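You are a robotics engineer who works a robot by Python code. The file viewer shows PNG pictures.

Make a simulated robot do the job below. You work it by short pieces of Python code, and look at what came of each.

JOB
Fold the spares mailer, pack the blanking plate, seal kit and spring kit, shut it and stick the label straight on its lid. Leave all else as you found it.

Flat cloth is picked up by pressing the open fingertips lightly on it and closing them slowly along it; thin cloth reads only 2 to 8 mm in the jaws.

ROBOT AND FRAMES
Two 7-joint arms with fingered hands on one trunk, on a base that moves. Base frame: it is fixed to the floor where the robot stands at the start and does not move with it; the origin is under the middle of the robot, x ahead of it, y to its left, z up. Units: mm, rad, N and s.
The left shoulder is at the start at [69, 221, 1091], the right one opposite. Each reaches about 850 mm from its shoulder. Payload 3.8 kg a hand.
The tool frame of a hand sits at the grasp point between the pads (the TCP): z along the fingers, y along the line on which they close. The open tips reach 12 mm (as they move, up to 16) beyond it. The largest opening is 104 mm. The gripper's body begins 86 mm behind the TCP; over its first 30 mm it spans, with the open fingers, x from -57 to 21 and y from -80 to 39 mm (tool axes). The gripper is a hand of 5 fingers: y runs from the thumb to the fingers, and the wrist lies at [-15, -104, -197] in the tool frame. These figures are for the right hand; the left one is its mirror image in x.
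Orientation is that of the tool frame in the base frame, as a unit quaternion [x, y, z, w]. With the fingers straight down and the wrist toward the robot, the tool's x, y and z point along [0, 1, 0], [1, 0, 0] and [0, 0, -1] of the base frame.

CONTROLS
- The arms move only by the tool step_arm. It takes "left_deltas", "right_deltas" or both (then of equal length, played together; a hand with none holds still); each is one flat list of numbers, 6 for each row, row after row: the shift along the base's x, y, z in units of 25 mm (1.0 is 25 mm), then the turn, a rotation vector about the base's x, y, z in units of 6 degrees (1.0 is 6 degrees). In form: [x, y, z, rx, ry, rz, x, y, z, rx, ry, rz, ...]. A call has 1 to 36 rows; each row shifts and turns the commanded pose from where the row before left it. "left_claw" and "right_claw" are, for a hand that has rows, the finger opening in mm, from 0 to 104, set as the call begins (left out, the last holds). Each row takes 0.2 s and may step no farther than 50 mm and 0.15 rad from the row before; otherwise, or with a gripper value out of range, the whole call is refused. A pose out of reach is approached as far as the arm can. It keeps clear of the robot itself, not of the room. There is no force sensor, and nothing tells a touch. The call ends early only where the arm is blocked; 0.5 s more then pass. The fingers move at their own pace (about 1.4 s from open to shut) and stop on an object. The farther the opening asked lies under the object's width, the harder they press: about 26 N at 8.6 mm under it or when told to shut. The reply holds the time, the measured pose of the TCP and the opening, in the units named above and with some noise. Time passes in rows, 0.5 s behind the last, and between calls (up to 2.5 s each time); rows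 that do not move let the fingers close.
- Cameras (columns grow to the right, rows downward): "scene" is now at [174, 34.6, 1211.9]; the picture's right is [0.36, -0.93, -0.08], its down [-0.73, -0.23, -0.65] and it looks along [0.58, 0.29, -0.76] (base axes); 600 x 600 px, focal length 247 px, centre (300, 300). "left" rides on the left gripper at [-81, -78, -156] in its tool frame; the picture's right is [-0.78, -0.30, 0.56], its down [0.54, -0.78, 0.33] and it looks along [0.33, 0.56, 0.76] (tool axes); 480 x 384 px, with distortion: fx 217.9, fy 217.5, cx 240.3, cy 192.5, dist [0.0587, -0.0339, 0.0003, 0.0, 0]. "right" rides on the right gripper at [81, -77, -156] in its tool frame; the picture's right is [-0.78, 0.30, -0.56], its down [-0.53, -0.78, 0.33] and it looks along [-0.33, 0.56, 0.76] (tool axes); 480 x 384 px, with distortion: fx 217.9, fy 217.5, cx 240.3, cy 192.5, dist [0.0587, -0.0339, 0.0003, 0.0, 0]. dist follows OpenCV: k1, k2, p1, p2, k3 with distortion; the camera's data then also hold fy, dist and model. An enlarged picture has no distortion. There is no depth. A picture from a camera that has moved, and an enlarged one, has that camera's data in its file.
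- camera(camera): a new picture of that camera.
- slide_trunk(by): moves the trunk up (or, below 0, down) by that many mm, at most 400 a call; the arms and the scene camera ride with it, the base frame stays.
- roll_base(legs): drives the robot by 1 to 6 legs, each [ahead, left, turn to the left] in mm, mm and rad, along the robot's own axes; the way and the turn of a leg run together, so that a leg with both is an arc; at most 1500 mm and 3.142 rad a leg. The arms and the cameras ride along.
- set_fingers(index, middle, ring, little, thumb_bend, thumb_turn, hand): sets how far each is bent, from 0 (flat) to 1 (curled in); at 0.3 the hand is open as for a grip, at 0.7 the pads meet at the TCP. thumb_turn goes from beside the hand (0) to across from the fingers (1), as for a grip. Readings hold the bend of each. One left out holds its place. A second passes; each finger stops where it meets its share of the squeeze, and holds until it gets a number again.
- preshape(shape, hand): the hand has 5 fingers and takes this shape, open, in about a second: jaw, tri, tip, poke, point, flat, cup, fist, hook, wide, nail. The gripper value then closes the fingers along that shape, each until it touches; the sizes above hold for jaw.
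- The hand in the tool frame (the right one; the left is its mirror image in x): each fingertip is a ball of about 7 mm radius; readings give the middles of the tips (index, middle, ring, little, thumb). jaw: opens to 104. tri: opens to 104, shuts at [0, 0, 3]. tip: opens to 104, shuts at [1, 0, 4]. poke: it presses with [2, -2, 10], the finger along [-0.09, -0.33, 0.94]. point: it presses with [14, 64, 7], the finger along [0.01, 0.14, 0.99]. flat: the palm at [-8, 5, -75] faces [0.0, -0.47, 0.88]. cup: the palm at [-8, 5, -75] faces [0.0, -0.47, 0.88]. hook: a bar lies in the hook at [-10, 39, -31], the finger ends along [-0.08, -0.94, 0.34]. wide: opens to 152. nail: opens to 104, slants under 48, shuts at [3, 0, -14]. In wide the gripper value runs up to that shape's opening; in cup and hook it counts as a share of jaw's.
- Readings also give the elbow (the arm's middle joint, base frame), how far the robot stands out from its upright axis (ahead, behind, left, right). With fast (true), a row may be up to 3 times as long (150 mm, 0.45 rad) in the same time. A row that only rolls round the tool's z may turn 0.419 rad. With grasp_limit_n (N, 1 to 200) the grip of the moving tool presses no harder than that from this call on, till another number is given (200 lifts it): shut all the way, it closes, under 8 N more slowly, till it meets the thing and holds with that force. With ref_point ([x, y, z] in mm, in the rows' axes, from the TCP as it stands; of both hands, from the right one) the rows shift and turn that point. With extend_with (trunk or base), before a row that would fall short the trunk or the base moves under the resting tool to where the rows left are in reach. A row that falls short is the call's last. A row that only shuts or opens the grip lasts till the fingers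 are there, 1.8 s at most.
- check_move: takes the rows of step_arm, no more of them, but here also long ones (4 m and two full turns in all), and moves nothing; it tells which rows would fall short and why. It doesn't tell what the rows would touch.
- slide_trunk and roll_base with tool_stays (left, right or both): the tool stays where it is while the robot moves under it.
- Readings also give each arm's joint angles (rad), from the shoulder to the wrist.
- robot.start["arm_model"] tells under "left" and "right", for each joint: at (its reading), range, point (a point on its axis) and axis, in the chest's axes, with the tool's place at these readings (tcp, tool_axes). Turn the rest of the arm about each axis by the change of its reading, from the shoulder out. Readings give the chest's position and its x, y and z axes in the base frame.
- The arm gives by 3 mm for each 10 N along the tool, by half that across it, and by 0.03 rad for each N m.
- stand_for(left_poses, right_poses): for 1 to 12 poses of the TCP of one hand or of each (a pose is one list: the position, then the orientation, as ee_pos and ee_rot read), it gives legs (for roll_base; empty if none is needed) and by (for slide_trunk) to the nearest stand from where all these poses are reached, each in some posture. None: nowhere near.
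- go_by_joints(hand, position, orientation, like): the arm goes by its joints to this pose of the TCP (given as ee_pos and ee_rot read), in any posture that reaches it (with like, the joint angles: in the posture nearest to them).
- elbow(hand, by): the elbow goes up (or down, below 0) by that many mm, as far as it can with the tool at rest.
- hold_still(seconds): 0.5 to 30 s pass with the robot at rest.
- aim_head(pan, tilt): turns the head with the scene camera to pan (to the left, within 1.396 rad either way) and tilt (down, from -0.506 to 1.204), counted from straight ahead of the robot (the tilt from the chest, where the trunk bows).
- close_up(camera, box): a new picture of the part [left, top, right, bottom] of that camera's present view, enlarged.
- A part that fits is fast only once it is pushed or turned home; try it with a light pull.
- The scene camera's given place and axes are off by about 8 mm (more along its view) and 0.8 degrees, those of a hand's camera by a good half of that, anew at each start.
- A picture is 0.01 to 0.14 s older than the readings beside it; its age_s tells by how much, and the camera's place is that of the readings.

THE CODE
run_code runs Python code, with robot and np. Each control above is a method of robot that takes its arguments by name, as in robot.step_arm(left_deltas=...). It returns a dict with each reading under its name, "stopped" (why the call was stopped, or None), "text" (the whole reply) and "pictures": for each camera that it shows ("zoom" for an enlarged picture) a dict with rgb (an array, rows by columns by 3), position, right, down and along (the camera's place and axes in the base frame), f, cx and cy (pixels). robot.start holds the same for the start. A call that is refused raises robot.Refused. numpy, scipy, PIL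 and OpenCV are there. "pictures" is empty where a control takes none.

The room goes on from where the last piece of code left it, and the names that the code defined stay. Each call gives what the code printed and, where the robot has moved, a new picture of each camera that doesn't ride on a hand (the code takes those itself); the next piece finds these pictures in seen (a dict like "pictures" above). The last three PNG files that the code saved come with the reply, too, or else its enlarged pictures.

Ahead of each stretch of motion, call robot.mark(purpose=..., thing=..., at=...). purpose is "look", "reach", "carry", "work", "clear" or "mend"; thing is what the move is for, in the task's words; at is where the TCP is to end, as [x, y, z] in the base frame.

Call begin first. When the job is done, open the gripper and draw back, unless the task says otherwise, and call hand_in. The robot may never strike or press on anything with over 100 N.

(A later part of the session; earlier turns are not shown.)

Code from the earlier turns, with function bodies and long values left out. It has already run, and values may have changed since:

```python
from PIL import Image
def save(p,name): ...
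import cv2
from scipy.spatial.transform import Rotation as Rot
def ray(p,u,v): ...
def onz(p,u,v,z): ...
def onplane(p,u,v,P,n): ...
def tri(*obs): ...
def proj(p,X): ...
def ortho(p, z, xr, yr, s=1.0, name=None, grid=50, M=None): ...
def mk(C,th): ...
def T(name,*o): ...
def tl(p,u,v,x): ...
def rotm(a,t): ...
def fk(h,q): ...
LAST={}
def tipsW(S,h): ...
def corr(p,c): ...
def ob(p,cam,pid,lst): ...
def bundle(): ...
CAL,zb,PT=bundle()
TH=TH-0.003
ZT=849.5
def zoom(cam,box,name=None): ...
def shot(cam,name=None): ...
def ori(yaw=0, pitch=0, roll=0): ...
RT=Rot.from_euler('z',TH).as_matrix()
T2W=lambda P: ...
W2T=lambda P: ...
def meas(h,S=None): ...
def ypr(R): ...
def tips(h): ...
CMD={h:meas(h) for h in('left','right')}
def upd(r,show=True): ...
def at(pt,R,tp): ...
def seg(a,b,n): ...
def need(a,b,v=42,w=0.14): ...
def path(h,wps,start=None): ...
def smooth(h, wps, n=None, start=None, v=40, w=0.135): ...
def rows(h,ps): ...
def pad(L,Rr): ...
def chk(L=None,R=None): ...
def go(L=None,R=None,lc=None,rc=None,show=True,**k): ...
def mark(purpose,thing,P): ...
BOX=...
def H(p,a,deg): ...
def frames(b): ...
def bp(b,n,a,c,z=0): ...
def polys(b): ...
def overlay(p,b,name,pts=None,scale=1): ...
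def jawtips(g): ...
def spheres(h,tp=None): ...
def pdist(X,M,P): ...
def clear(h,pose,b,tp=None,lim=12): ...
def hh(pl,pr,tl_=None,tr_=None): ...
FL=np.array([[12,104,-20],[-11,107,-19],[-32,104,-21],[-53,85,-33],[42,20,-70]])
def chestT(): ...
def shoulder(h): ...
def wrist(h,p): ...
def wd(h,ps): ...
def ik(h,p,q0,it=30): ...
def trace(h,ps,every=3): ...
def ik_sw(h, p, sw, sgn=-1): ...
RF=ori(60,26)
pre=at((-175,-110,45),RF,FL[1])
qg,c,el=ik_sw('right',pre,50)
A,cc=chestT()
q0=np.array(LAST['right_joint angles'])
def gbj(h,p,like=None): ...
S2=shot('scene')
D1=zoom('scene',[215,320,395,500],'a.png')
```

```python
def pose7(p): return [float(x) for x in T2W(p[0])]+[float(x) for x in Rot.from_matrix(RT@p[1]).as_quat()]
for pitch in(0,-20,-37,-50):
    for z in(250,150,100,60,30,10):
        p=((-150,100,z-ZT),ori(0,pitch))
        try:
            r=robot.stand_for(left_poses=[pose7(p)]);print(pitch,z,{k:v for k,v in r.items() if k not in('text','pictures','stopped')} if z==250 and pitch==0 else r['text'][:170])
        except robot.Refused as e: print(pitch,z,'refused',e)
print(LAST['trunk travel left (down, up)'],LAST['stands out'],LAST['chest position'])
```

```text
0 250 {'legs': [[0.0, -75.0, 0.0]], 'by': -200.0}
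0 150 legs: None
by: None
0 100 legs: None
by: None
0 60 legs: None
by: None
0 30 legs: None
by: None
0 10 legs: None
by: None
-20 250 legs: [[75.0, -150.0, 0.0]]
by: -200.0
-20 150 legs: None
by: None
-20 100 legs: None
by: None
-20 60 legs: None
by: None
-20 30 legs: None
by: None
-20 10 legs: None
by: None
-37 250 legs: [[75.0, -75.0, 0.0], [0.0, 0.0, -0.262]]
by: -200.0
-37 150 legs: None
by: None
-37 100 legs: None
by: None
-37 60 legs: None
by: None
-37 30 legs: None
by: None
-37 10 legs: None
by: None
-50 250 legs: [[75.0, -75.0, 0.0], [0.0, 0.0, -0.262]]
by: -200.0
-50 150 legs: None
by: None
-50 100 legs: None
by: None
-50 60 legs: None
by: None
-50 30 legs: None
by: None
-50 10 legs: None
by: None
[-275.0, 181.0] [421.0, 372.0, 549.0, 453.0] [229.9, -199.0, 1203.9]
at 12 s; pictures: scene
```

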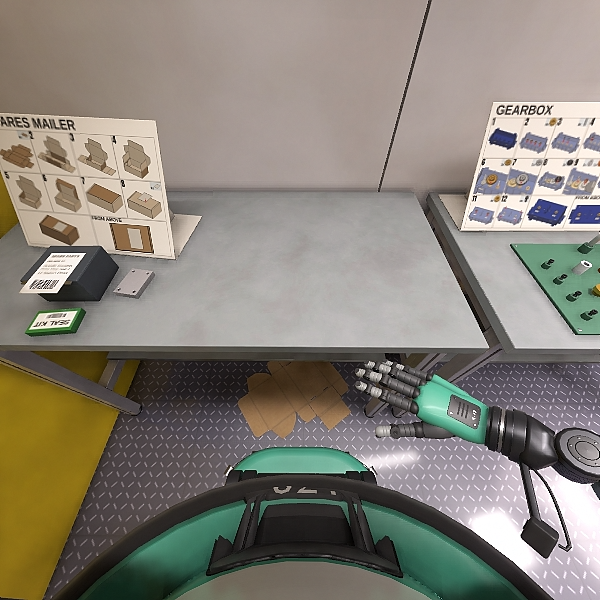

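```python
def rob():
    x,y,hd=LAST['robot x, y, heading'];R=Rot.from_euler('z',hd).as_matrix();o=np.array([x,y,0.])
    return (lambda P:np.array(P,float)@R.T+o),(lambda P:(np.array(P,float)-o)@R),R
R2W,W2R,RR=rob()
E1=zoom('left',[420,255,480,325],'a.png');E2=zoom('right',[0,220,200,384],'b.png')
def qpose(h,Pr,Rr):
    # pose given in the robot's axes -> check_move text
    p=(W2T(R2W(Pr)),RT.T@RR@Rr);cur=CMD[h]
    d=list(RT@(p[0]-cur[0])/25)+list(RT@Rot.from_matrix(p[1]@cur[1].T).as_rotvec()/np.radians(6))
    return robot.check_move(**{h+'_deltas':[float(x) for x in d]})['text'].split('\n')[0]
for z in(250,200,150,120,90,60):
    print(z,qpose('left',[130,400,z],ori(-90,-37)))
    print(z,qpose('left',[300,300,z],ori(0,-37)))
```

```text
250 left hand would fall short: row 1 (row 1: the arm is stretched; short by 151.0 mm and 0.297 rad; the last pose is in reach with the trunk moved by -200.0 mm; with extend_with the robot looks for a place from which the rows are in reach)
250 left hand would fall short: row 1 (row 1: the arm is stretched; short by 190.0 mm and 0.14 rad; the last pose is in reach with the trunk moved by -200.0 mm; with extend_with the robot looks for a place from which the rows are in reach)
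200 left hand would fall short: row 1 (row 1: the arm is stretched; short by 206.0 mm and 0.367 rad; the last pose is in reach with the trunk moved by -200.0 mm; with extend_with the robot looks for a place from which the rows are in reach)
200 left hand would fall short: row 1 (row 1: the arm is stretched; short by 240.0 mm and 0.175 rad; the last pose is in reach with the trunk moved by -250.0 mm; with extend_with the robot looks for a place from which the rows are in reach)
150 left hand would fall short: row 1 (row 1: the arm is stretched; short by 262.0 mm and 0.454 rad; the last pose is in reach with the trunk moved by -250.0 mm; with extend_with the robot looks for a place from which the rows are in reach)
150 left hand would fall short: row 1 (row 1: the arm is stretched; short by 291.0 mm and 0.192 rad; the last pose is in reach with the trunk moved by -250.0 mm; with extend_with the robot looks for a place from which the rows are in reach)
120 left hand would fall short: row 1 (row 1: the arm is stretched; short by 295.0 mm and 0.489 rad; the last pose is in reach with the trunk moved by -250.0 mm; with extend_with the robot looks for a place from which the rows are in reach)
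120 left hand would fall short: row 1 (row 1: the arm is stretched; short by 321.0 mm and 0.209 rad; the last pose is in reach with the trunk moved by -250.0 mm; with extend_with the robot looks for a place from which the rows are in reach)
90 left hand would fall short: row 1 (row 1: the arm is stretched; short by 327.0 mm and 0.524 rad; the last pose is in reach with the trunk moved by -250.0 mm; with extend_with the robot looks for a place from which the rows are in reach)
90 left hand would fall short: row 1 (row 1: the arm is stretched; short by 351.0 mm and 0.209 rad; no clear posture reaches the last pose from here; with extend_with the robot looks for a place from which the rows are in reach)
60 left hand would fall short: row 1 (row 1: the arm is stretched; short by 360.0 mm and 0.559 rad; no clear posture reaches the last pose from here; with extend_with the robot looks for a place from which the rows are in reach)
60 left hand would fall short: row 1 (row 1: the arm is stretched; short by 382.0 mm and 0.227 rad; no clear posture reaches the last pose from here; with extend_with the robot looks for a place from which the rows are in reach)
at 12 s; pictures: scene, a.png, b.png
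```

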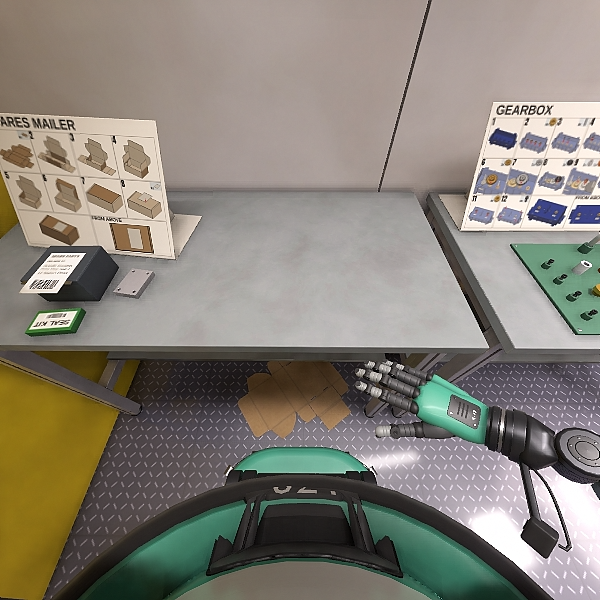

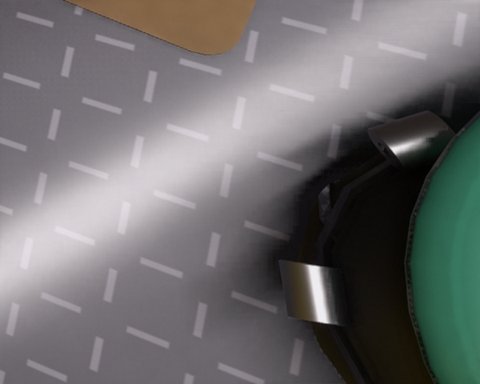

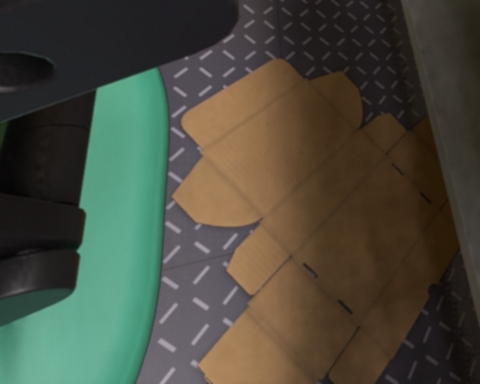

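```python
def lowest(h,x,y,Rr,tp,lo=-30,hi=140):
    def ok(z):
        t=qpose(h,np.array([x,y,z])-Rr@np.array(tp),Rr);return 'in reach with the trunk' in t,t
    if not ok(hi)[0]: return None
    for _ in range(6):
        m=(lo+hi)/2
        if ok(m)[0]: hi=m
        else: lo=m
    t=ok(hi)[1];return round(hi),t[t.find('moved by'):][:16]
tipL=[10.8,103.3,-16.7]
for x,y,yaw in[(130,400,90),(130,350,90),(130,310,90),(130,280,90),(130,350,-90),(130,310,-90),(220,300,45),(260,250,0),(300,221,0),(260,250,180),(50,330,90)]:
    print(x,y,yaw,lowest('left',x,y,ori(yaw,-49),tipL))
```

```text
130 400 90 (31, 'moved by -250.0 ')
130 350 90 None
130 310 90 None
130 280 90 None
130 350 -90 (18, 'moved by -250.0 ')
130 310 -90 (10, 'moved by -250.0 ')
220 300 45 None
260 250 0 None
300 221 0 None
260 250 180 (18, 'moved by -250.0 ')
50 330 90 None
at 12 s; pictures: scene
```

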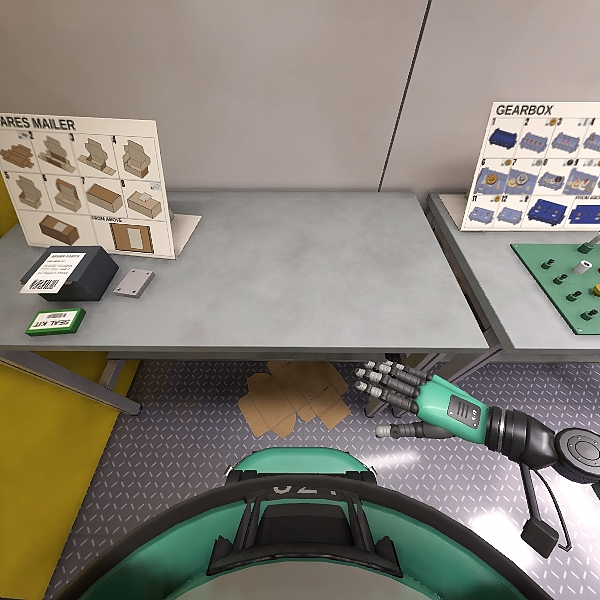

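```python
D2=zoom('scene',[230,345,360,445],'a.png')
M_=lambda P:T2W(P)
ortho(S2,-ZT+2,(-900,500),(-900,1100),0.5,'b.png',grid=100,M=T2W)
ortho(E2,-ZT+2,(-300,450),(-400,450),1.1,'c.png',grid=50,M=T2W);
```

```text
at 12 s; pictures: a.png, b.png, c.png
```

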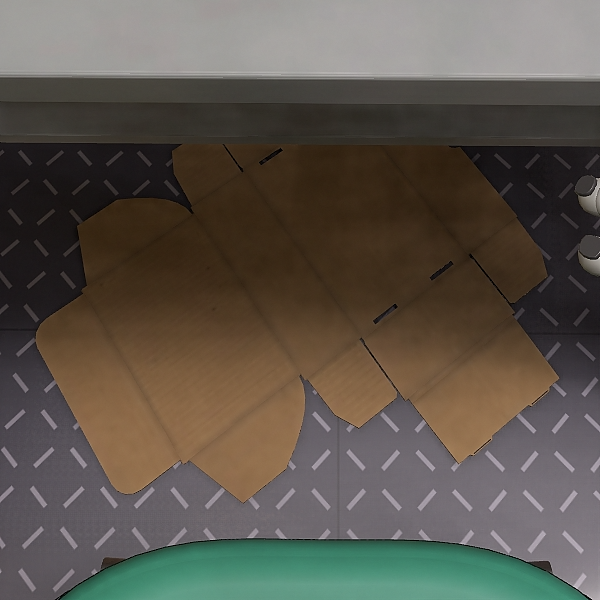

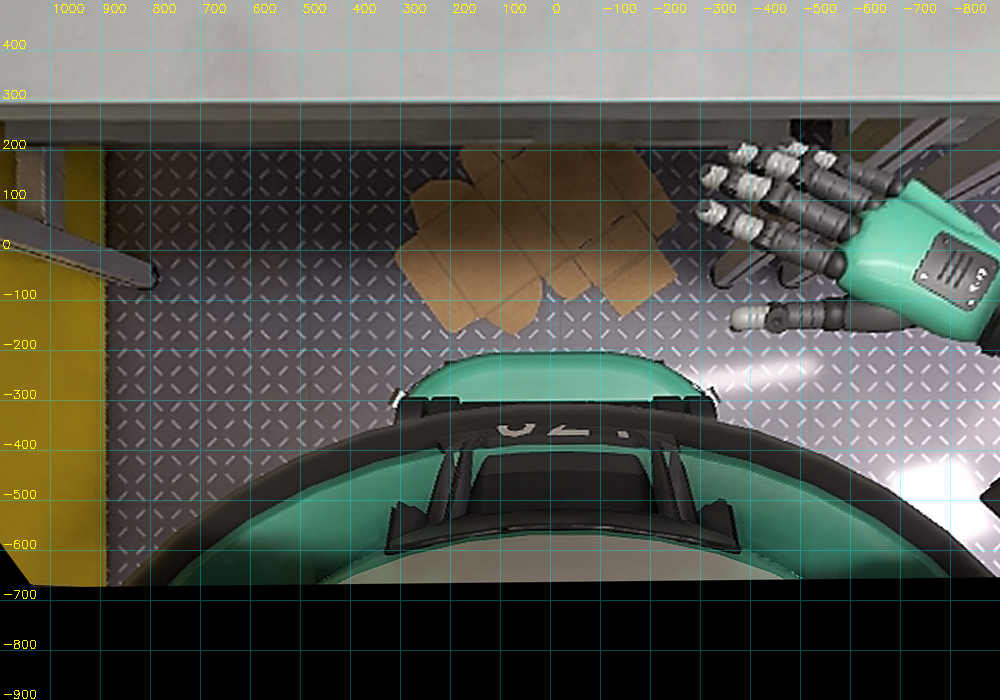

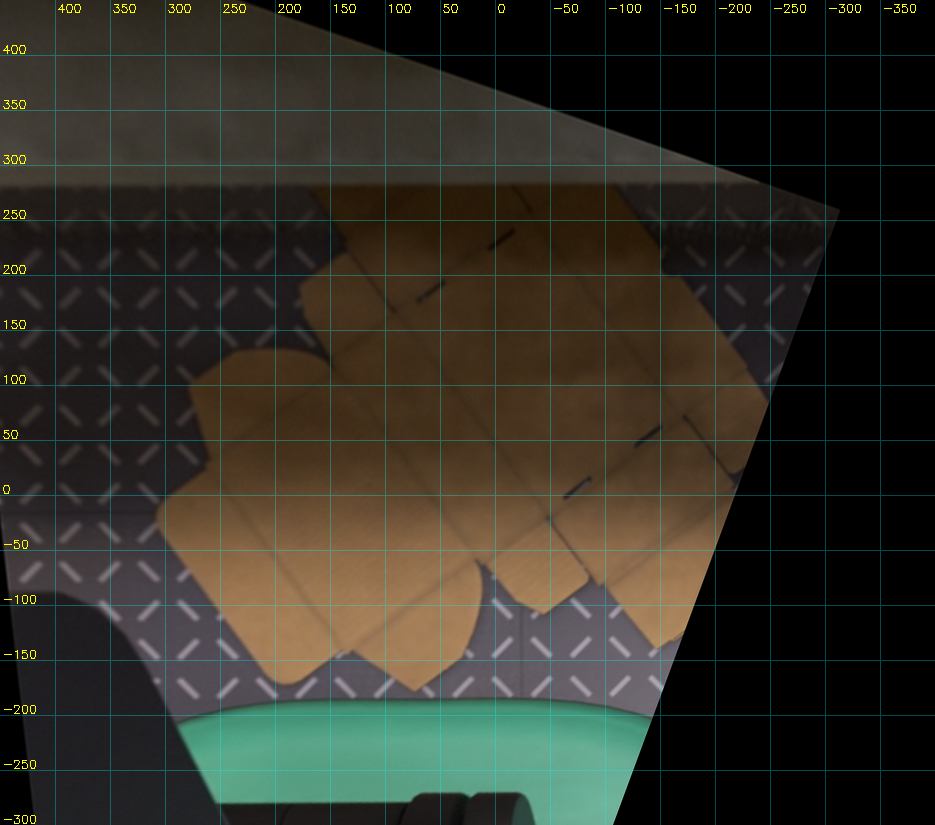

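```python
def robT():
    x,y,hd=LAST['robot x, y, heading'];o=W2T([x,y,0]);return o,hd-TH
def RP(P,R=None):
    o,a=robT();M=Rot.from_euler('z',a).as_matrix();return (o+M@np.array(P,float),M@R) if R is not None else o+M@np.array(P,float)
def T2R(P):
    o,a=robT();return (np.array(P,float)-o)@Rot.from_euler('z',a).as_matrix()
def wsm(h,wps,n=None,start=None):
    # like smooth, but the wrist runs on the smooth line
    w=np.array([15 if h=='left' else -15,-104.4,-197.3]);s=start or CMD[h]
    f=lambda p:(np.array(p[0],float)+p[1]@w,p[1])
    while True:
        o=smooth(h,[f(p) for p in wps],n,f(s));o=[(p[0]-p[1]@w,p[1]) for p in o]
        if all(need(a,b,49,0.149)==1 for a,b in zip([s]+o,o)): return o
        n=len(o)+1
def sync():
    for h in('left','right'): CMD[h]=meas(h)
def leg(u,v,hd,fr=None):
    o,a=robT()
    if fr is not None: o=np.array([fr[0],fr[1],0]);a=np.radians(fr[2])
    phi=np.radians(hd)-a;D=np.array([u,v])-o[:2];b=-(a+phi/2);k=1 if abs(phi)<1e-6 else (phi/2)/np.sin(phi/2)
    d=np.array([[np.cos(b),-np.sin(b)],[np.sin(b),np.cos(b)]])@D*k;return [float(d[0]),float(d[1]),float(phi)]
def roll(*goals,**k):
    legs=[];fr=None
    for g in goals: legs.append(leg(*g,fr=fr));fr=g
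    r=robot.roll_base(legs=legs,**k);upd(r,False);sync();upd(r);o,a=robT();print('robot',o[:2],np.degrees(a).round(1),LAST['stands out']);return r
print(robT(),T2R(W2T(tri((E1,410,135),(corr(D1,CAL['scene']),44,500))[0])),tri((E1,410,135),(corr(D1,CAL['scene']),44,500))[1])
FLT=np.array(LAST['right_fingertips']);MT=FLT[1]
Rg=at(RP([130,-380,380]),RP([0,0,0],ori(90,-49))[1],MT);Lg=RP([230,300,650],ori(0,-15))
Rp=wsm('right',[Rg],14);Lp=wsm('left',[RP([290,440,860],ori(0,-5)),Lg],14)
print(wd('right',Rp),wd('left',Lp));trace('right',Rp,4);trace('left',Lp,4)
print([T2R(p[0]+p[1]@MT).round().tolist() for p in Rp]);chk(Lp,Rp);
```

```text
(array([-458.7,  -10.1, -849.5]), np.float64(0.0006421128690830558)) [192.  226.1 362.1] [33.6, 33.6]
[307. 327. 347. 367. 387. 408. 428. 449. 470. 491. 512. 533. 555. 576.] [348. 337. 329. 323. 320. 319. 322. 325. 330. 335. 343. 352. 363. 377.]
0 [ -93.   59.   26.  231.  158.  -82. -143.] err0.000 elbow [-612. -402.  201.] wd [307.]
4 [ -80.   67.    5.  200.  123.  -75. -146.] err0.000 elbow [-581. -417.  184.] wd [387.]
8 [ -59.   63.  -14.  163.   83.  -72. -143.] err0.000 elbow [-550. -404.  147.] wd [470.]
12 [ -33.   50.  -25.  114.   37.  -65. -139.] err0.000 elbow [-503. -369.  103.] wd [555.]
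13 [ -25.   46.  -26.   97.   23.  -60. -136.] err0.000 elbow [-485. -357.   91.] wd [576.]
0 [  -3.   75.   92.  215.  108. -186.  -11.] err0.000 elbow [-432.  425.  154.] wd [348.]
4 [ -25.   37.   87.  226.   85. -166.  -33.] err0.000 elbow [-496.  335.   96.] wd [320.]
8 [ -44.   12.   68.  222.   64. -138.  -45.] err0.000 elbow [-549.  262.   91.] wd [330.]
12 [ -53.   -8.   42.  209.   35. -112.  -45.] err0.000 elbow [-573.  197.   97.] wd [363.]
13 [ -54.  -12.   36.  204.   28. -106.  -44.] err0.000 elbow [-574.  183.   99.] wd [377.]
[[272.0, -109.0, 845.0], [260.0, -118.0, 799.0], [249.0, -130.0, 755.0], [237.0, -144.0, 712.0], [225.0, -160.0, 670.0], [214.0, -179.0, 629.0], [202.0, -199.0, 591.0], [190.0, -221.0, 554.0], [179.0, -245.0, 519.0], [168.0, -270.0, 487.0], [158.0, -297.0, 456.0], [148.0, -324.0, 429.0], [138.0, -352.0, 403.0], [130.0, -380.0, 380.0]]
check 14 rows: right hand would fall short: row 4, 5, 6, 7, 8, 9, 10, 11, 12, 13, 14 (row 4: the arm would meet the robot's body; short by 15.0 mm and 0.035 rad; another posture of the arm reaches the last pose; with extend_with the robot looks for a place from which the rows are in reach)
left fingertips at the last pose, as now bent (base frame): [[409.0, 176.0, 633.0], [404.0, 192.0, 632.0], [401.0, 209.0, 636.0], [398.0, 224.0, 655.0], [301.0, 145.0, 664.0]]
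right fingertips at the last pose, as now bent (base frame): [[461.0, -521.0, 390.0], [481.0, -511.0, 380.0], [502.0, -507.0, 389.0], [523.0, -506.0, 413.0], [431.0, -541.0, 437.0]]
at 12 s; pictures: scene
```

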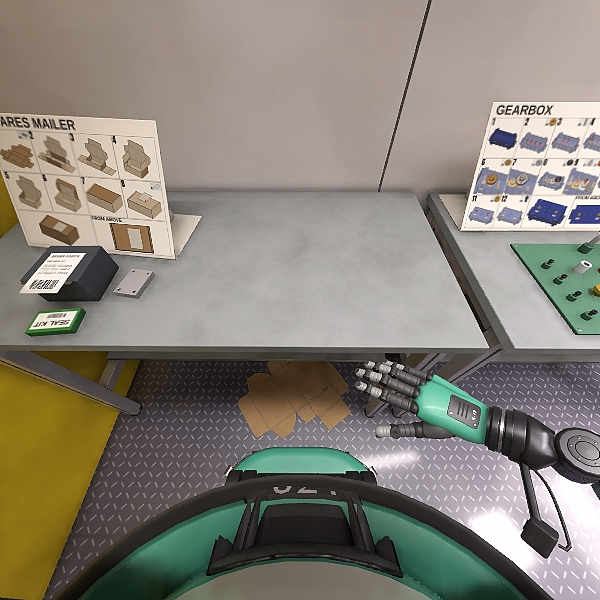

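```python
def Rr(*a): return RP([0,0,0],ori(*a))[1]
def hang():
    Rg=at(RP([130,-380,380]),Rr(90,-49),MT)
    Rp=wsm('right',[at(RP([250,-300,720]),Rr(68,-5),MT),Rg],15);Lp=wsm('left',[RP([280,450,860],ori(0,-5)),RP([230,310,650],ori(0,-15))],15)
    return Lp,Rp
Lp,Rp=hang();r=chk(Lp,Rp)
if 'fall short' not in r['text']:
    mark('mend','fallen mailer blank',Rp[-1][0])
    roll((-590,-10,0))
    Lp,Rp=hang();r=chk(Lp,Rp)
    if 'fall short' not in r['text']: go(Lp,Rp)
```

```text
check 17 rows: every row is in reach
left fingertips at the last pose, as now bent (base frame): [[406.0, 186.0, 633.0], [401.0, 202.0, 632.0], [397.0, 219.0, 636.0], [394.0, 233.0, 655.0], [297.0, 154.0, 664.0]]
right fingertips at the last pose, as now bent (base frame): [[461.0, -521.0, 391.0], [481.0, -511.0, 380.0], [502.0, -507.0, 389.0], [524.0, -506.0, 413.0], [431.0, -541.0, 437.0]]
t 14.1 stopped None
  left [-245.2  473.2  242. ] [ 0.  -0.3 -0.2] err [0. 0. 0.] grip 103.8 elbow [-550.5  445.7  174.7]
  right [-358.6 -179.8  -19.1] [60.1 25.9  0. ] err [0. 0. 0.] grip 0.0 elbow [-748.1 -393.2  202.8]
robot [-588.8  -13.3] 0.2 [422.0, 370.0, 549.0, 453.0]
check 17 rows: every row is in reach
left fingertips at the last pose, as now bent (base frame): [[282.0, 141.0, 631.0], [277.0, 157.0, 630.0], [273.0, 174.0, 634.0], [270.0, 188.0, 653.0], [173.0, 109.0, 662.0]]
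right fingertips at the last pose, as now bent (base frame): [[340.0, -567.0, 390.0], [358.0, -554.0, 380.0], [380.0, -548.0, 390.0], [403.0, -546.0, 414.0], [313.0, -581.0, 435.0]]
t 18.0 stopped None
  left [-359.5  296.2 -199.7] [  0.2 -14.6   0.3] err [ 0.1 -1.1 -0.2] grip 103.8 elbow [-725.5  283.2  120. ]
  right [-466.5 -472.8 -402.3] [ 90.3 -49.    0. ] err [1.8 0.6 0.2] grip 0.0 elbow [-610.4 -361.9   93.4]
at 18 s; pictures: scene
```

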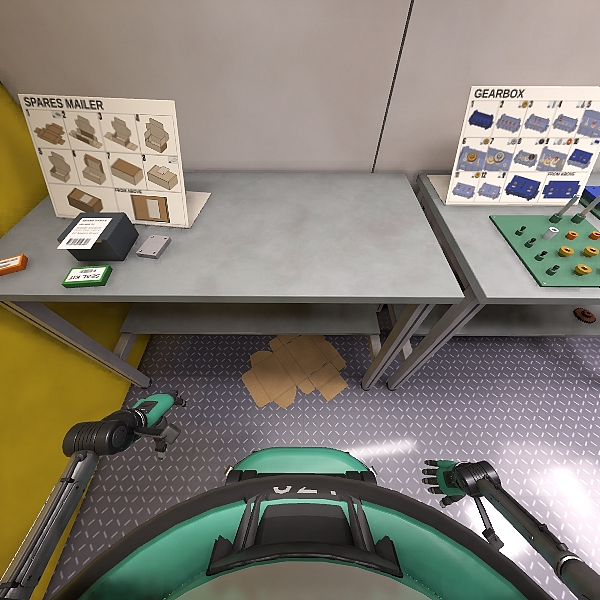

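```python
S3=shot('scene');D3=zoom('scene',[230,290,410,470],'a.png');R3=shot('right','b.png');L3=shot('left','c.png')
```

```text
at 18 s; pictures: a.png, b.png, c.png
```

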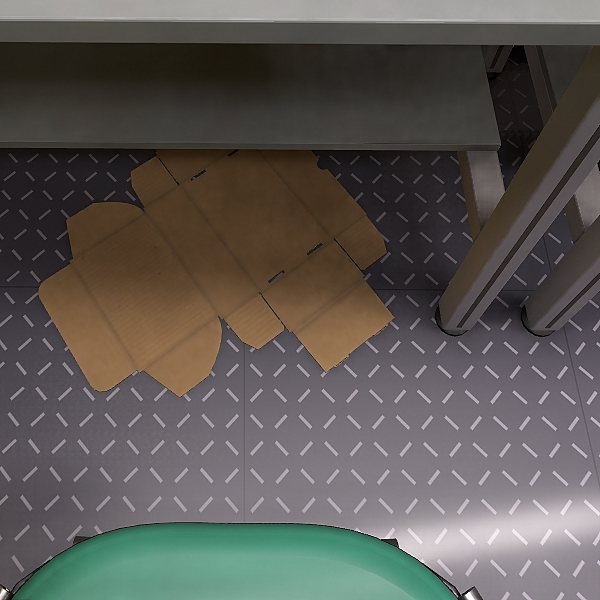

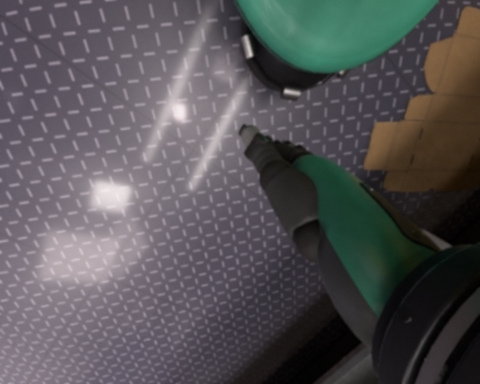

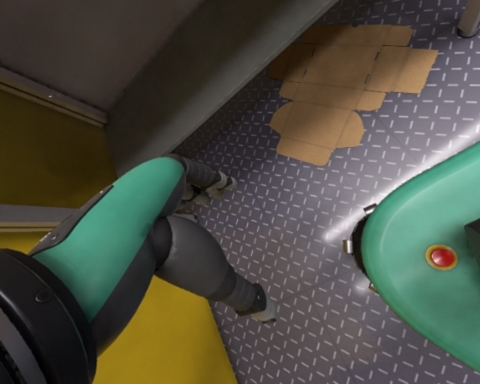

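```python
ZF=-ZT
BP={'Lf':(-70,274),'Lb':(70,274),'Ld2':(268,173.5),'Ld1':(216,173.5),'Lbe':(133,186.5),'LeF':(-133,186.5),'Rd2':(268,-173.5),'Rd1':(216,-173.5),'Rbe':(133,-186.5),'Rf':(-70,-274),'Rb':(70,-274),'ReF':(-133,-186.5),'Ls1':(-40,112),'Ls2':(40,112),'Rs1':(-40,-112),'Rs2':(40,-112)}
def fit2(p,obs,z):
    A=np.array([BP[n] if isinstance(n,str) else n for n,u,v in obs],float);B=np.array([W2T(onz(p,u,v,z+ZT))[:2] for n,u,v in obs])
    a=A-A.mean(0);b=B-B.mean(0);th=np.arctan2((a[:,0]*b[:,1]-a[:,1]*b[:,0]).sum(),(a*b).sum());R=np.array([[np.cos(th),-np.sin(th)],[np.sin(th),np.cos(th)]])
    t=B.mean(0)-R@A.mean(0);print('fit',t,np.degrees(th).round(1),'scale%.3f'%np.sqrt((b*b).sum()/(a*a).sum()),'res',np.linalg.norm(A@R.T+t-B,axis=1));return t[0],t[1],np.degrees(th)
FB=fit2(D3,[('Lf',395,319),('Lb',329,371),('Ld2',180,397),('Lbe',255,349),('Rd2',67,220),('Ls1',315,249),('Ls2',277,275),('Rs2',198,175)],ZF+2)
def fb(a,b,F=None):
    F=F or FB;t=np.radians(F[2]);return np.array([F[0]+a*np.cos(t)-b*np.sin(t),F[1]+a*np.sin(t)+b*np.cos(t)])
print('tuck corners',fb(362,97),fb(362,-97),'notch',fb(-77,187))
print('feet',W2T(onz(D3,453,318,10)),W2T(onz(D3,540,318,10)),W2T(onz(L3,468,31,10)))
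G1=zoom('right',[200,0,380,144],'a.png');G2=zoom('scene',[340,430,420,510],'b.png');G3=zoom('left',[400,0,480,64],'c.png')
```

```text
fit [126.1 -39. ] 126.4 scale1.000 res [2.  4.9 0.7 4.9 0.9 1.1 2.1 0.9]
tuck corners [-166.9  194.6] [-10.8 309.8] notch [  21.4 -212. ]
feet [ -54.9 -347.3 -839.5] [ -53.6 -483.1 -839.5] [ -59.2 -341.8 -839.5]
at 18 s; pictures: a.png, b.png, c.png
```

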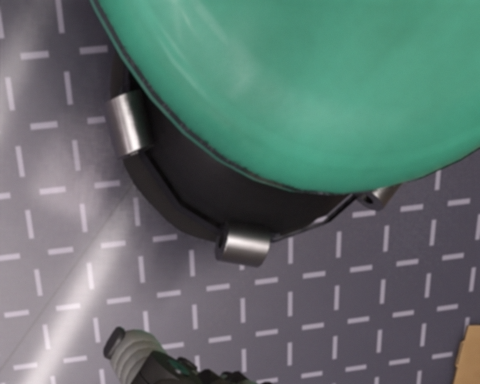

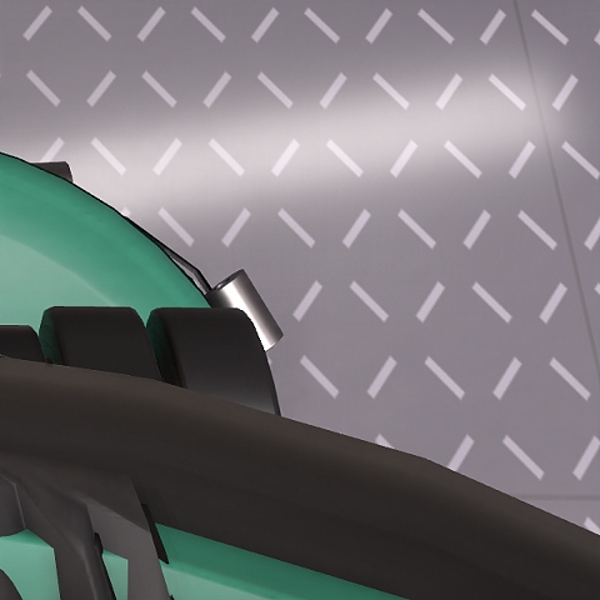

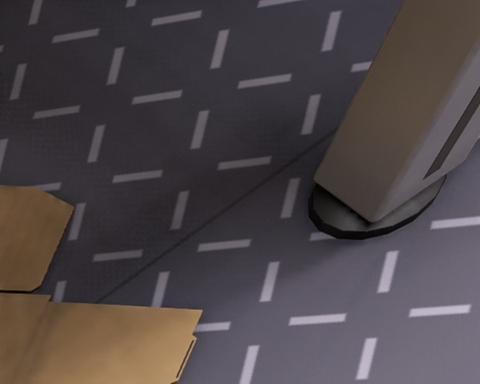

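```python
X,e=tri((G1,242,246),(G2,247,310));print(T2R(W2T(X)),e);zg=X[2]
for uv in[(130,123),(378,197),(150,205),(115,60)]: print(T2R(W2T(onz(G1,*uv,zg))))
for uv in[(95,10),(170,120),(260,180),(340,192),(470,152)]: print('shell',T2R(W2T(onz(G1,*uv,220))))
R2W,W2R,RR=rob()
for x,y in[(130,-330),(130,-310),(90,-320),(50,-310),(50,-290),(0,-290),(0,-260),(200,-310),(240,-270),(270,-221)]:
    print(x,y,lowest('right',x,y,ori(90 if x<220 else 150,-49),MT))
```

```text
[ 159.9 -275.9  152.8] [0.2, 0.2]
[  47.2 -269.3  152.8]
[ 218.8 -187.1  152.8]
[  88.9 -298.3  152.8]
[  18.  -248.7  152.8]
shell [  -0.6 -259.3  220. ]
shell [  63.1 -271.1  220. ]
shell [ 125.9 -259.   220. ]
shell [ 170.6 -231.   220. ]
shell [ 221.4 -161.7  220. ]
130 -330 (15, 'moved by -250.0 ')
130 -310 (12, 'moved by -250.0 ')
90 -320 (15, 'moved by -250.0 ')
50 -310 (39, 'moved by -250.0 ')
50 -290 None
0 -290 None
0 -260 None
200 -310 (15, 'moved by -250.0 ')
240 -270 (15, 'moved by -250.0 ')
270 -221 (20, 'moved by -250.0 ')
at 18 s; pictures: scene
```

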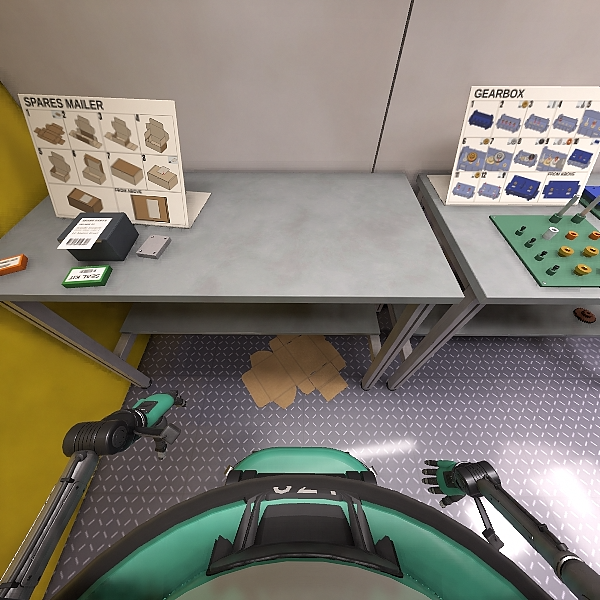

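```python
mark('mend','fallen mailer blank',[-116,-149,ZF+60])
roll((-575,-60,45))
r=upd(robot.slide_trunk(by=-275),False);sync();upd(r);print(r['text'][:120])
r=upd(robot.aim_head(pan=-1.1,tilt=1.0),False)
print(LAST['trunk travel left (down, up)'],LAST['chest axes'],LAST['stands out']);print(T2R(shoulder('right'))+[0,0,0],T2R(tips('right')),LAST['right_joint angles'])
```

```text
t 20.4 stopped None
  left [-631.5  322.5 -199.4] [ 44.9 -14.6   0.3] err [0. 0. 0.] grip 103.8 elbow [-878.1   56.5  123.4]
  right [-165.4 -301.9 -403. ] [135.1 -49.    0.1] err [0. 0. 0.] grip 0.0 elbow [-342.4 -323.5   93.3]
robot [-577.1  -60.9] 44.6 [314.0, 337.0, 372.0, 437.0]
t 24.4 stopped None
  left [-630.7  320.8 -474.4] [ 44.8 -14.6   0.4] err [0. 0. 0.] grip 103.8 elbow [-876.4   96.7  -85.8]
  right [-164.8 -301.2 -677.5] [134.8 -49.    0.2] err [0. 0. 0.] grip 0.0 elbow [-271.4 -333.5 -162.2]
t: 24.4
left_ee_pos: [-35.5, 62.6, 375.1]
left_ee_rot: [0.226, 0.966, -0.123, -0.032]
left_grip_width: 103.8
left_shape:
[-1.0, 456.0] [[0.3797, 0.7699, -0.513], [-0.8968, 0.4424, 0.0], [0.2269, 0.4601, 0.8584]] [399.0, 337.0, 381.0, 482.0]
[ 154.7 -221.7  870.2] [[ 113.3 -383.5  114.6]
 [ 135.3 -376.9  103.4]
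 [ 158.5 -378.8  112.5]
 [ 180.3 -382.5  137. ]
 [  83.8 -387.3  159. ]] [-0.206, 0.744, -0.398, 1.388, 0.105, -0.557, -0.871]
at 26 s; pictures: scene
```

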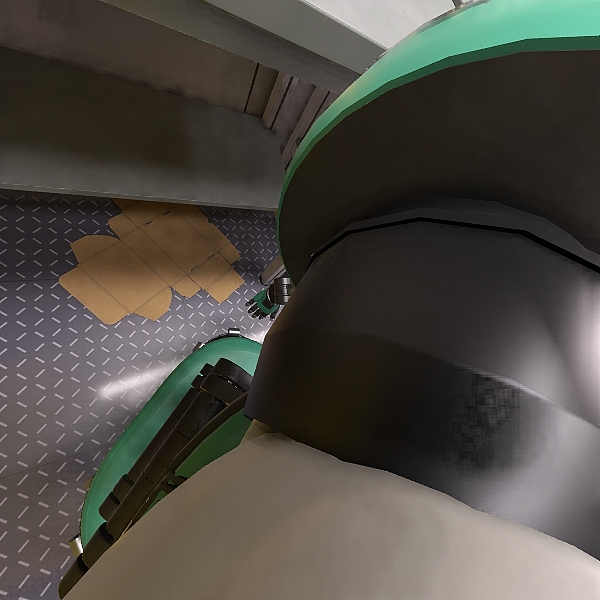

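```python
MT=np.array(LAST['right_fingertips'][1]);print(LAST['right_fingertips'])
Rp=wsm('right',[at(RP([175,-335,45]),Rr(95,-49),MT)],5)
for z in(5,-5,-15,-22):
    q=Rp+path('right',[(*at(RP([175,-335,z]),Rr(95,-49),MT),5)],Rp[-1]);print(z,wd('right',q[-1:]),robot.check_move(right_deltas=rows('right',q))['text'].split('\n')[0][:200])
go(None,Rp)
print(T2R(tips('right')),LAST['right_joint angles'],LAST['stands out'])
c=fb(50,255);a=np.radians(45);o=c-175*np.array([np.cos(a),np.sin(a)])-335*np.array([np.sin(a),-np.cos(a)]);print(c,o)
roll((o[0],o[1],45));print(tips('right'),shoulder('right'))
R4=shot('right','b.png')
```

```text
[[11.5, 92.8, -21.3], [-10.6, 105.5, -19.0], [-33.7, 97.2, -23.5], [-55.4, 76.2, -36.8], [41.2, 57.0, -47.6]]
5 [602.] every row is in reach
-5 [611.] every row is in reach
-15 [621.] every row is in reach
-22 [628.] right hand would fall short: row 10 (row 10: the arm is stretched; short by 6.0 mm and 0.0 rad; no clear posture reaches the last pose from here; with extend_with the robot looks for a place from whic
t 27.5 stopped None
  left [-630.8  322.7 -474.3] [ 44.8 -14.7   0.3] err [-0.1  1.8  0.1] grip 103.8 elbow [-875.2   94.9  -85.7]
  right [-161.7 -238.7 -737.7] [139.5 -49.2  -0. ] err [-1.1  0.5 -0.4] grip 0.0 elbow [-278.6 -270.4 -224.2]
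[[ 153.2 -342.5   55.5]
 [ 174.7 -334.1   44.4]
 [ 197.9 -334.1   53.6]
 [ 219.8 -335.9   78.2]
 [ 123.9 -348.5   99.8]] [0.077, 0.548, -0.518, 1.084, 0.024, -0.529, -0.969] [399.0, 337.0, 381.0, 431.0]
[-108.7 -150.2] [-469.3  -37.1]
t 29.0 stopped None
  left [-526.   344.5 -475.2] [ 45.5 -14.8   0.5] err [0. 0. 0.] grip 103.8 elbow [-770.7  115.4  -86.4]
  right [ -50.6 -211.7 -737. ] [140.4 -49.    0.3] err [0. 0. 0.] grip 0.0 elbow [-168.5 -244.8 -220.9]
robot [-464.3  -36.5] 45.1 [399.0, 384.0, 381.0, 432.0]
[[-117.2 -171.5 -793. ]
 [-108.2 -150.3 -804.1]
 [ -91.8 -133.8 -795. ]
 [ -75.  -119.5 -770.5]
 [-133.3 -196.5 -748.6]] [-202.8  -84.1   19. ]
at 29 s; pictures: scene, b.png
```

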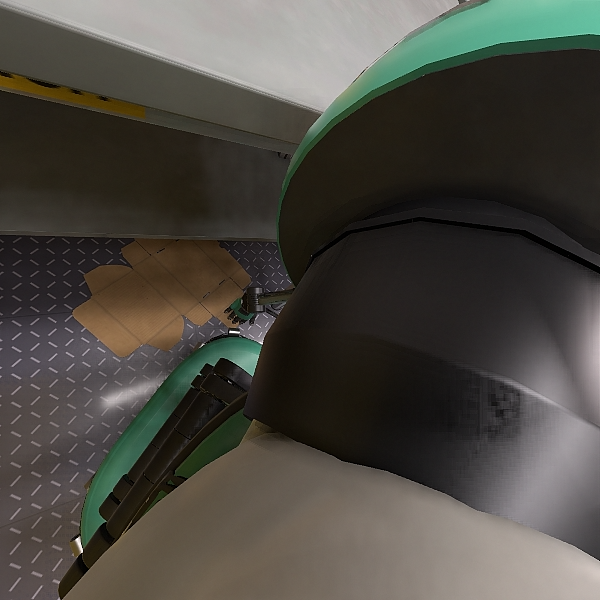

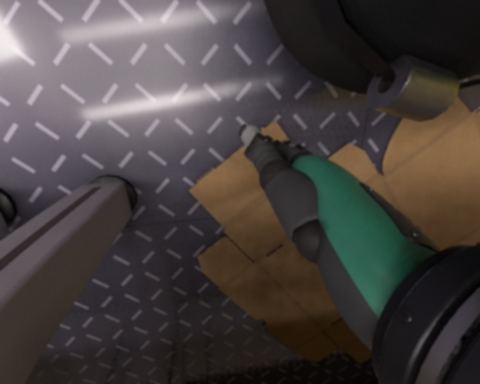

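```python
def floorov(p,F,name,scale=1,pts=None):
    b=dict(BOX,u=F[0],v=F[1],yaw=F[2]);im=np.ascontiguousarray(np.asarray(p['rgb']).astype(np.uint8))
    if scale!=1: im=cv2.resize(im,None,fx=scale,fy=scale,interpolation=cv2.INTER_CUBIC)
    for n,P in polys(b).items():
        P=np.concatenate([np.linspace(P[i],P[(i+1)%len(P)],8) for i in range(len(P))])
        uv=proj(p,T2W(P+[0,0,ZF+1]))*scale-.5;cv2.polylines(im,[np.round(uv*8).astype(np.int32)],True,(0,255,255),1,cv2.LINE_AA,3)
    if pts is not None:
        for q in proj(p,T2W(pts))*scale-.5: cv2.circle(im,tuple(np.round(q).astype(int).tolist()),3,(255,0,0),-1)
    Image.fromarray(im).save(name)
Rf_=CMD['right'][1];c=fb(48,250)
for z in(13,6):
    go(None,path('right',[(*at([c[0],c[1],ZF+z],Rf_,MT),3 if z>10 else 2)]));print(tips('right')[:3]-[0,0,ZF],LAST['right_fingertips'][:3],LAST['right_bend'])
R5=shot('right');floorov(R5,FB,'a.png',2,tips('right'))
```

```text
t 30.1 stopped None
  left [-526.5  344.3 -475. ] [ 45.5 -14.8   0.5] err [-0.5 -0.2  0.2] grip 103.8 elbow [-770.7  115.4  -86.4]
  right [ -45.9 -209.9 -769.7] [140.5 -49.    0. ] err [ 0.   0.5 -0.3] grip 0.0 elbow [-164.7 -205.4 -242.2]
[[-112.6 -169.8   23.7]
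 [-103.6 -148.5   12.6]
 [ -87.3 -132.    21.8]] [[11.5, 92.8, -21.3], [-10.6, 105.5, -19.0], [-33.7, 97.2, -23.5]] [0.01, 0.0, 0.0, 0.0, 0.32, 0.0]
t 31.0 stopped None
  left [-527.1  344.9 -475.4] [ 45.3 -14.8   0.2] err [-1.   0.5 -0.2] grip 103.8 elbow [-770.7  115.4  -86.4]
  right [ -48.4 -210.1 -774.8] [140.  -47.4  -0.4] err [-2.5  0.3  1.6] grip 0.0 elbow [-161.9 -203.7 -246.6]
[[-115.9 -168.6   20.7]
 [-104.4 -148.8    9.7]
 [ -90.6 -130.9   19.1]] [[11.5, 92.8, -21.3], [-11.0, 103.5, -16.6], [-33.7, 97.2, -23.5]] [0.01, 0.01, 0.0, 0.0, 0.32, 0.0]
at 31 s; pictures: scene, a.png
```

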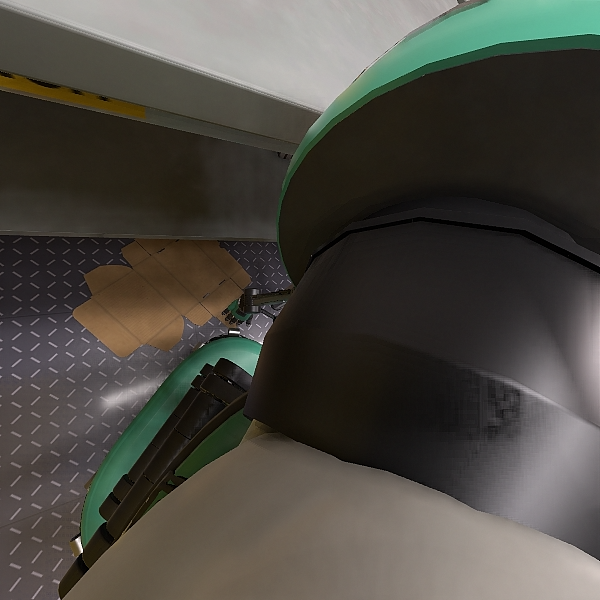

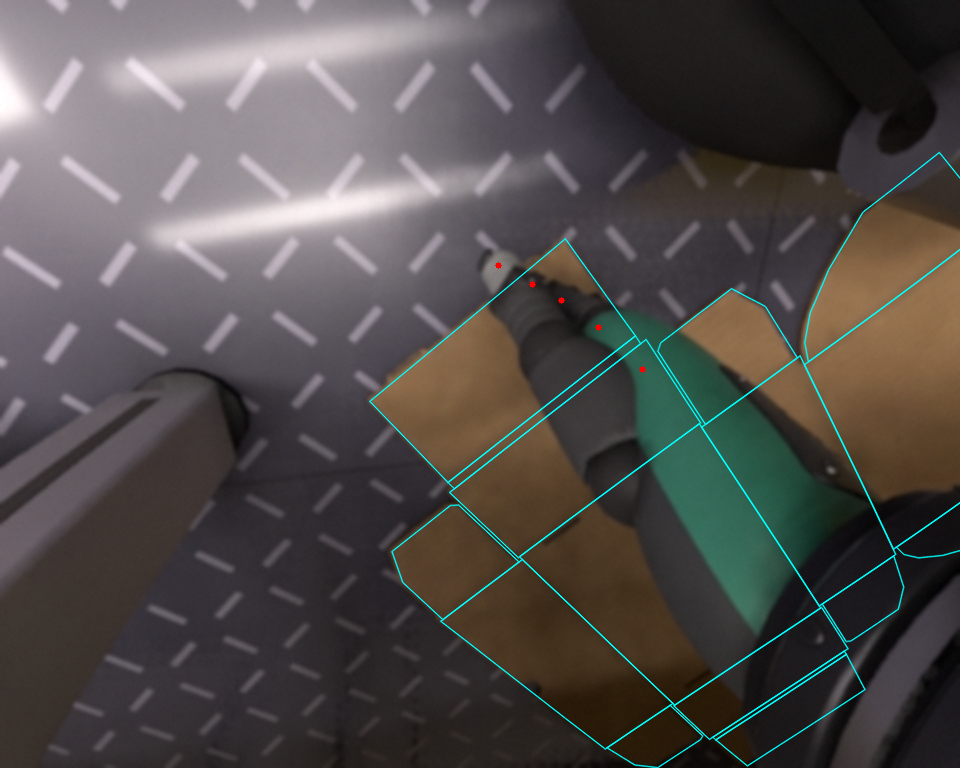

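```python
o,a=robT();d=np.array([np.cos(np.radians(234)),np.sin(np.radians(234))])
t0_=tips('right')[1]
roll((*(o[:2]+50*d),np.degrees(a)));dt=tips('right')[1]-t0_;print(dt,tips('right')[:3]-[0,0,ZF],LAST['right_fingertips'][:3])
R5=shot('right');floorov(R5,(FB[0]+dt[0],FB[1]+dt[1],FB[2]),'a.png',2,tips('right'))
```

```text
t 32.5 stopped None
  left [-554.7  304.1 -475.3] [ 45.4 -14.6   0.4] err [0. 0. 0.] grip 103.8 elbow [-797.5   75.7  -87.6]
  right [ -77.2 -249.1 -775.8] [140.7 -48.4   0.1] err [0. 0. 0.] grip 0.0 elbow [-193.1 -237.3 -245.5]
robot [-498.9  -78.2] 45.4 [399.0, 382.0, 381.0, 403.0]
[-31.8 -39.   -2.8] [[-144.5 -208.8   18.5]
 [-136.2 -187.8    7. ]
 [-119.3 -171.    16.6]] [[11.5, 92.8, -21.3], [-10.0, 106.0, -18.9], [-33.7, 97.2, -23.5]]
at 32 s; pictures: scene, a.png
```

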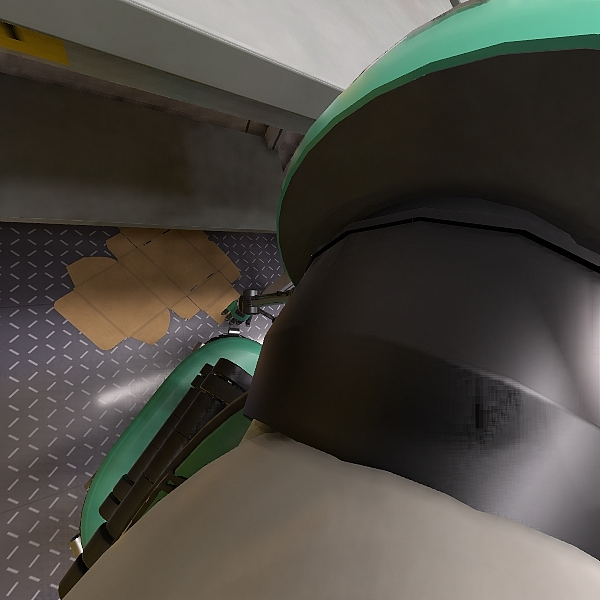

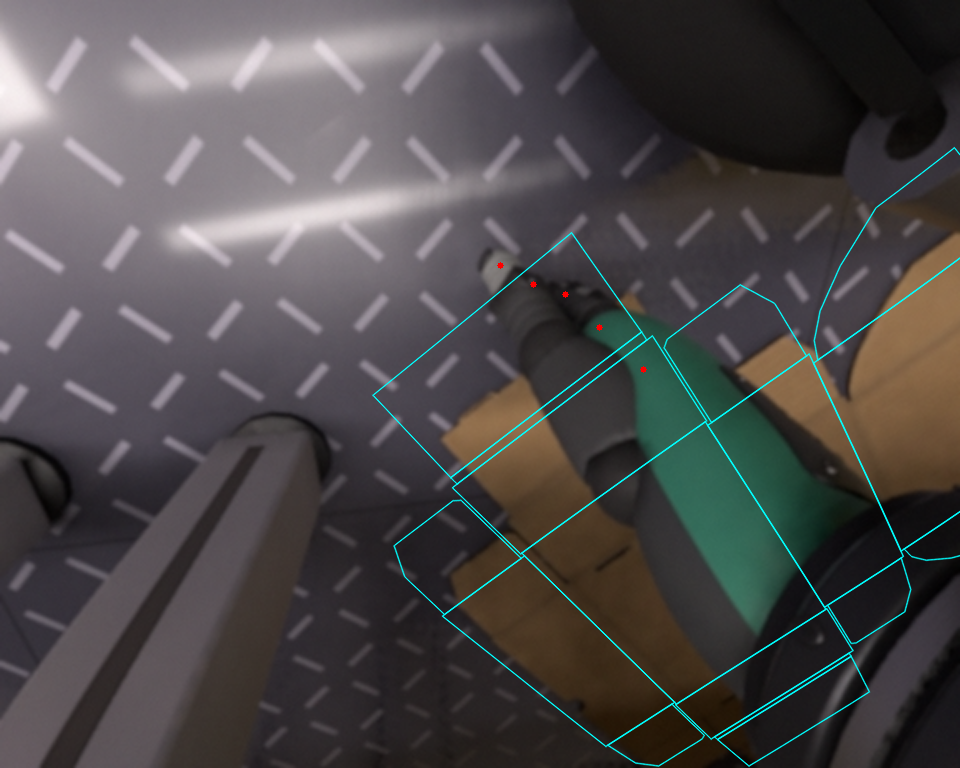

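```python
S5=shot('scene');print('cam',T2R(W2T(S5['position'])),S5['position'][2])
floorov(R5,FB,'a.png',2,tips('right'))
D5=zoom('scene',[50,215,270,365]);floorov(D5,FB,'b.png',1.5)
Rp=wsm('right',[at(RP([225,-335,50]),Rr(120,-49),MT),at(RP([285,-280,55]),Rr(160,-49),MT),at(RP([280,-200,45]),Rr(196,-49),MT)],12)
print(wd('right',Rp));trace('right',Rp,4)
q=Rp+path('right',[(*at(RP([285,-200,4]),Rr(196,-49),MT),4)],Rp[-1]);chk(None,q)
print(W2T(onz(S5,279,230,880)),T2R(W2T(onz(S5,279,230,880))))
```

```text
cam [233.5 -69.9 946.3] 946.3400035094047
[584. 571. 562. 559. 558. 557. 556. 557. 558. 559. 560. 561. 562. 564.]
0 [  22.   52.  -62.   90.    7.  -44. -110.] err0.000 elbow [-181. -257. -237.] wd [584.]
4 [  30.   64.  -81.  112.    7.  -52. -139.] err0.000 elbow [-146. -262. -225.] wd [558.]
8 [  49.   62. -104.  111.   11.  -52. -176.] err0.000 elbow [-122. -227. -232.] wd [558.]
12 [  61.   54. -125.  108.    8.  -50. -206.] err0.000 elbow [-123. -192. -244.] wd [562.]
13 [  62.   50. -131.  107.    6.  -50. -212.] err0.000 elbow [-128. -183. -248.] wd [564.]
check 18 rows: every row is in reach
right fingertips at the last pose, as now bent (base frame): [[544.0, -99.0, 14.0], [522.0, -102.0, 3.0], [500.0, -96.0, 13.0], [479.0, -89.0, 38.0], [574.0, -100.0, 59.0]]
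[-246.     2.9   30.5] [ 235.2 -123.2  880. ]
at 32 s; pictures: scene, a.png, b.png
```

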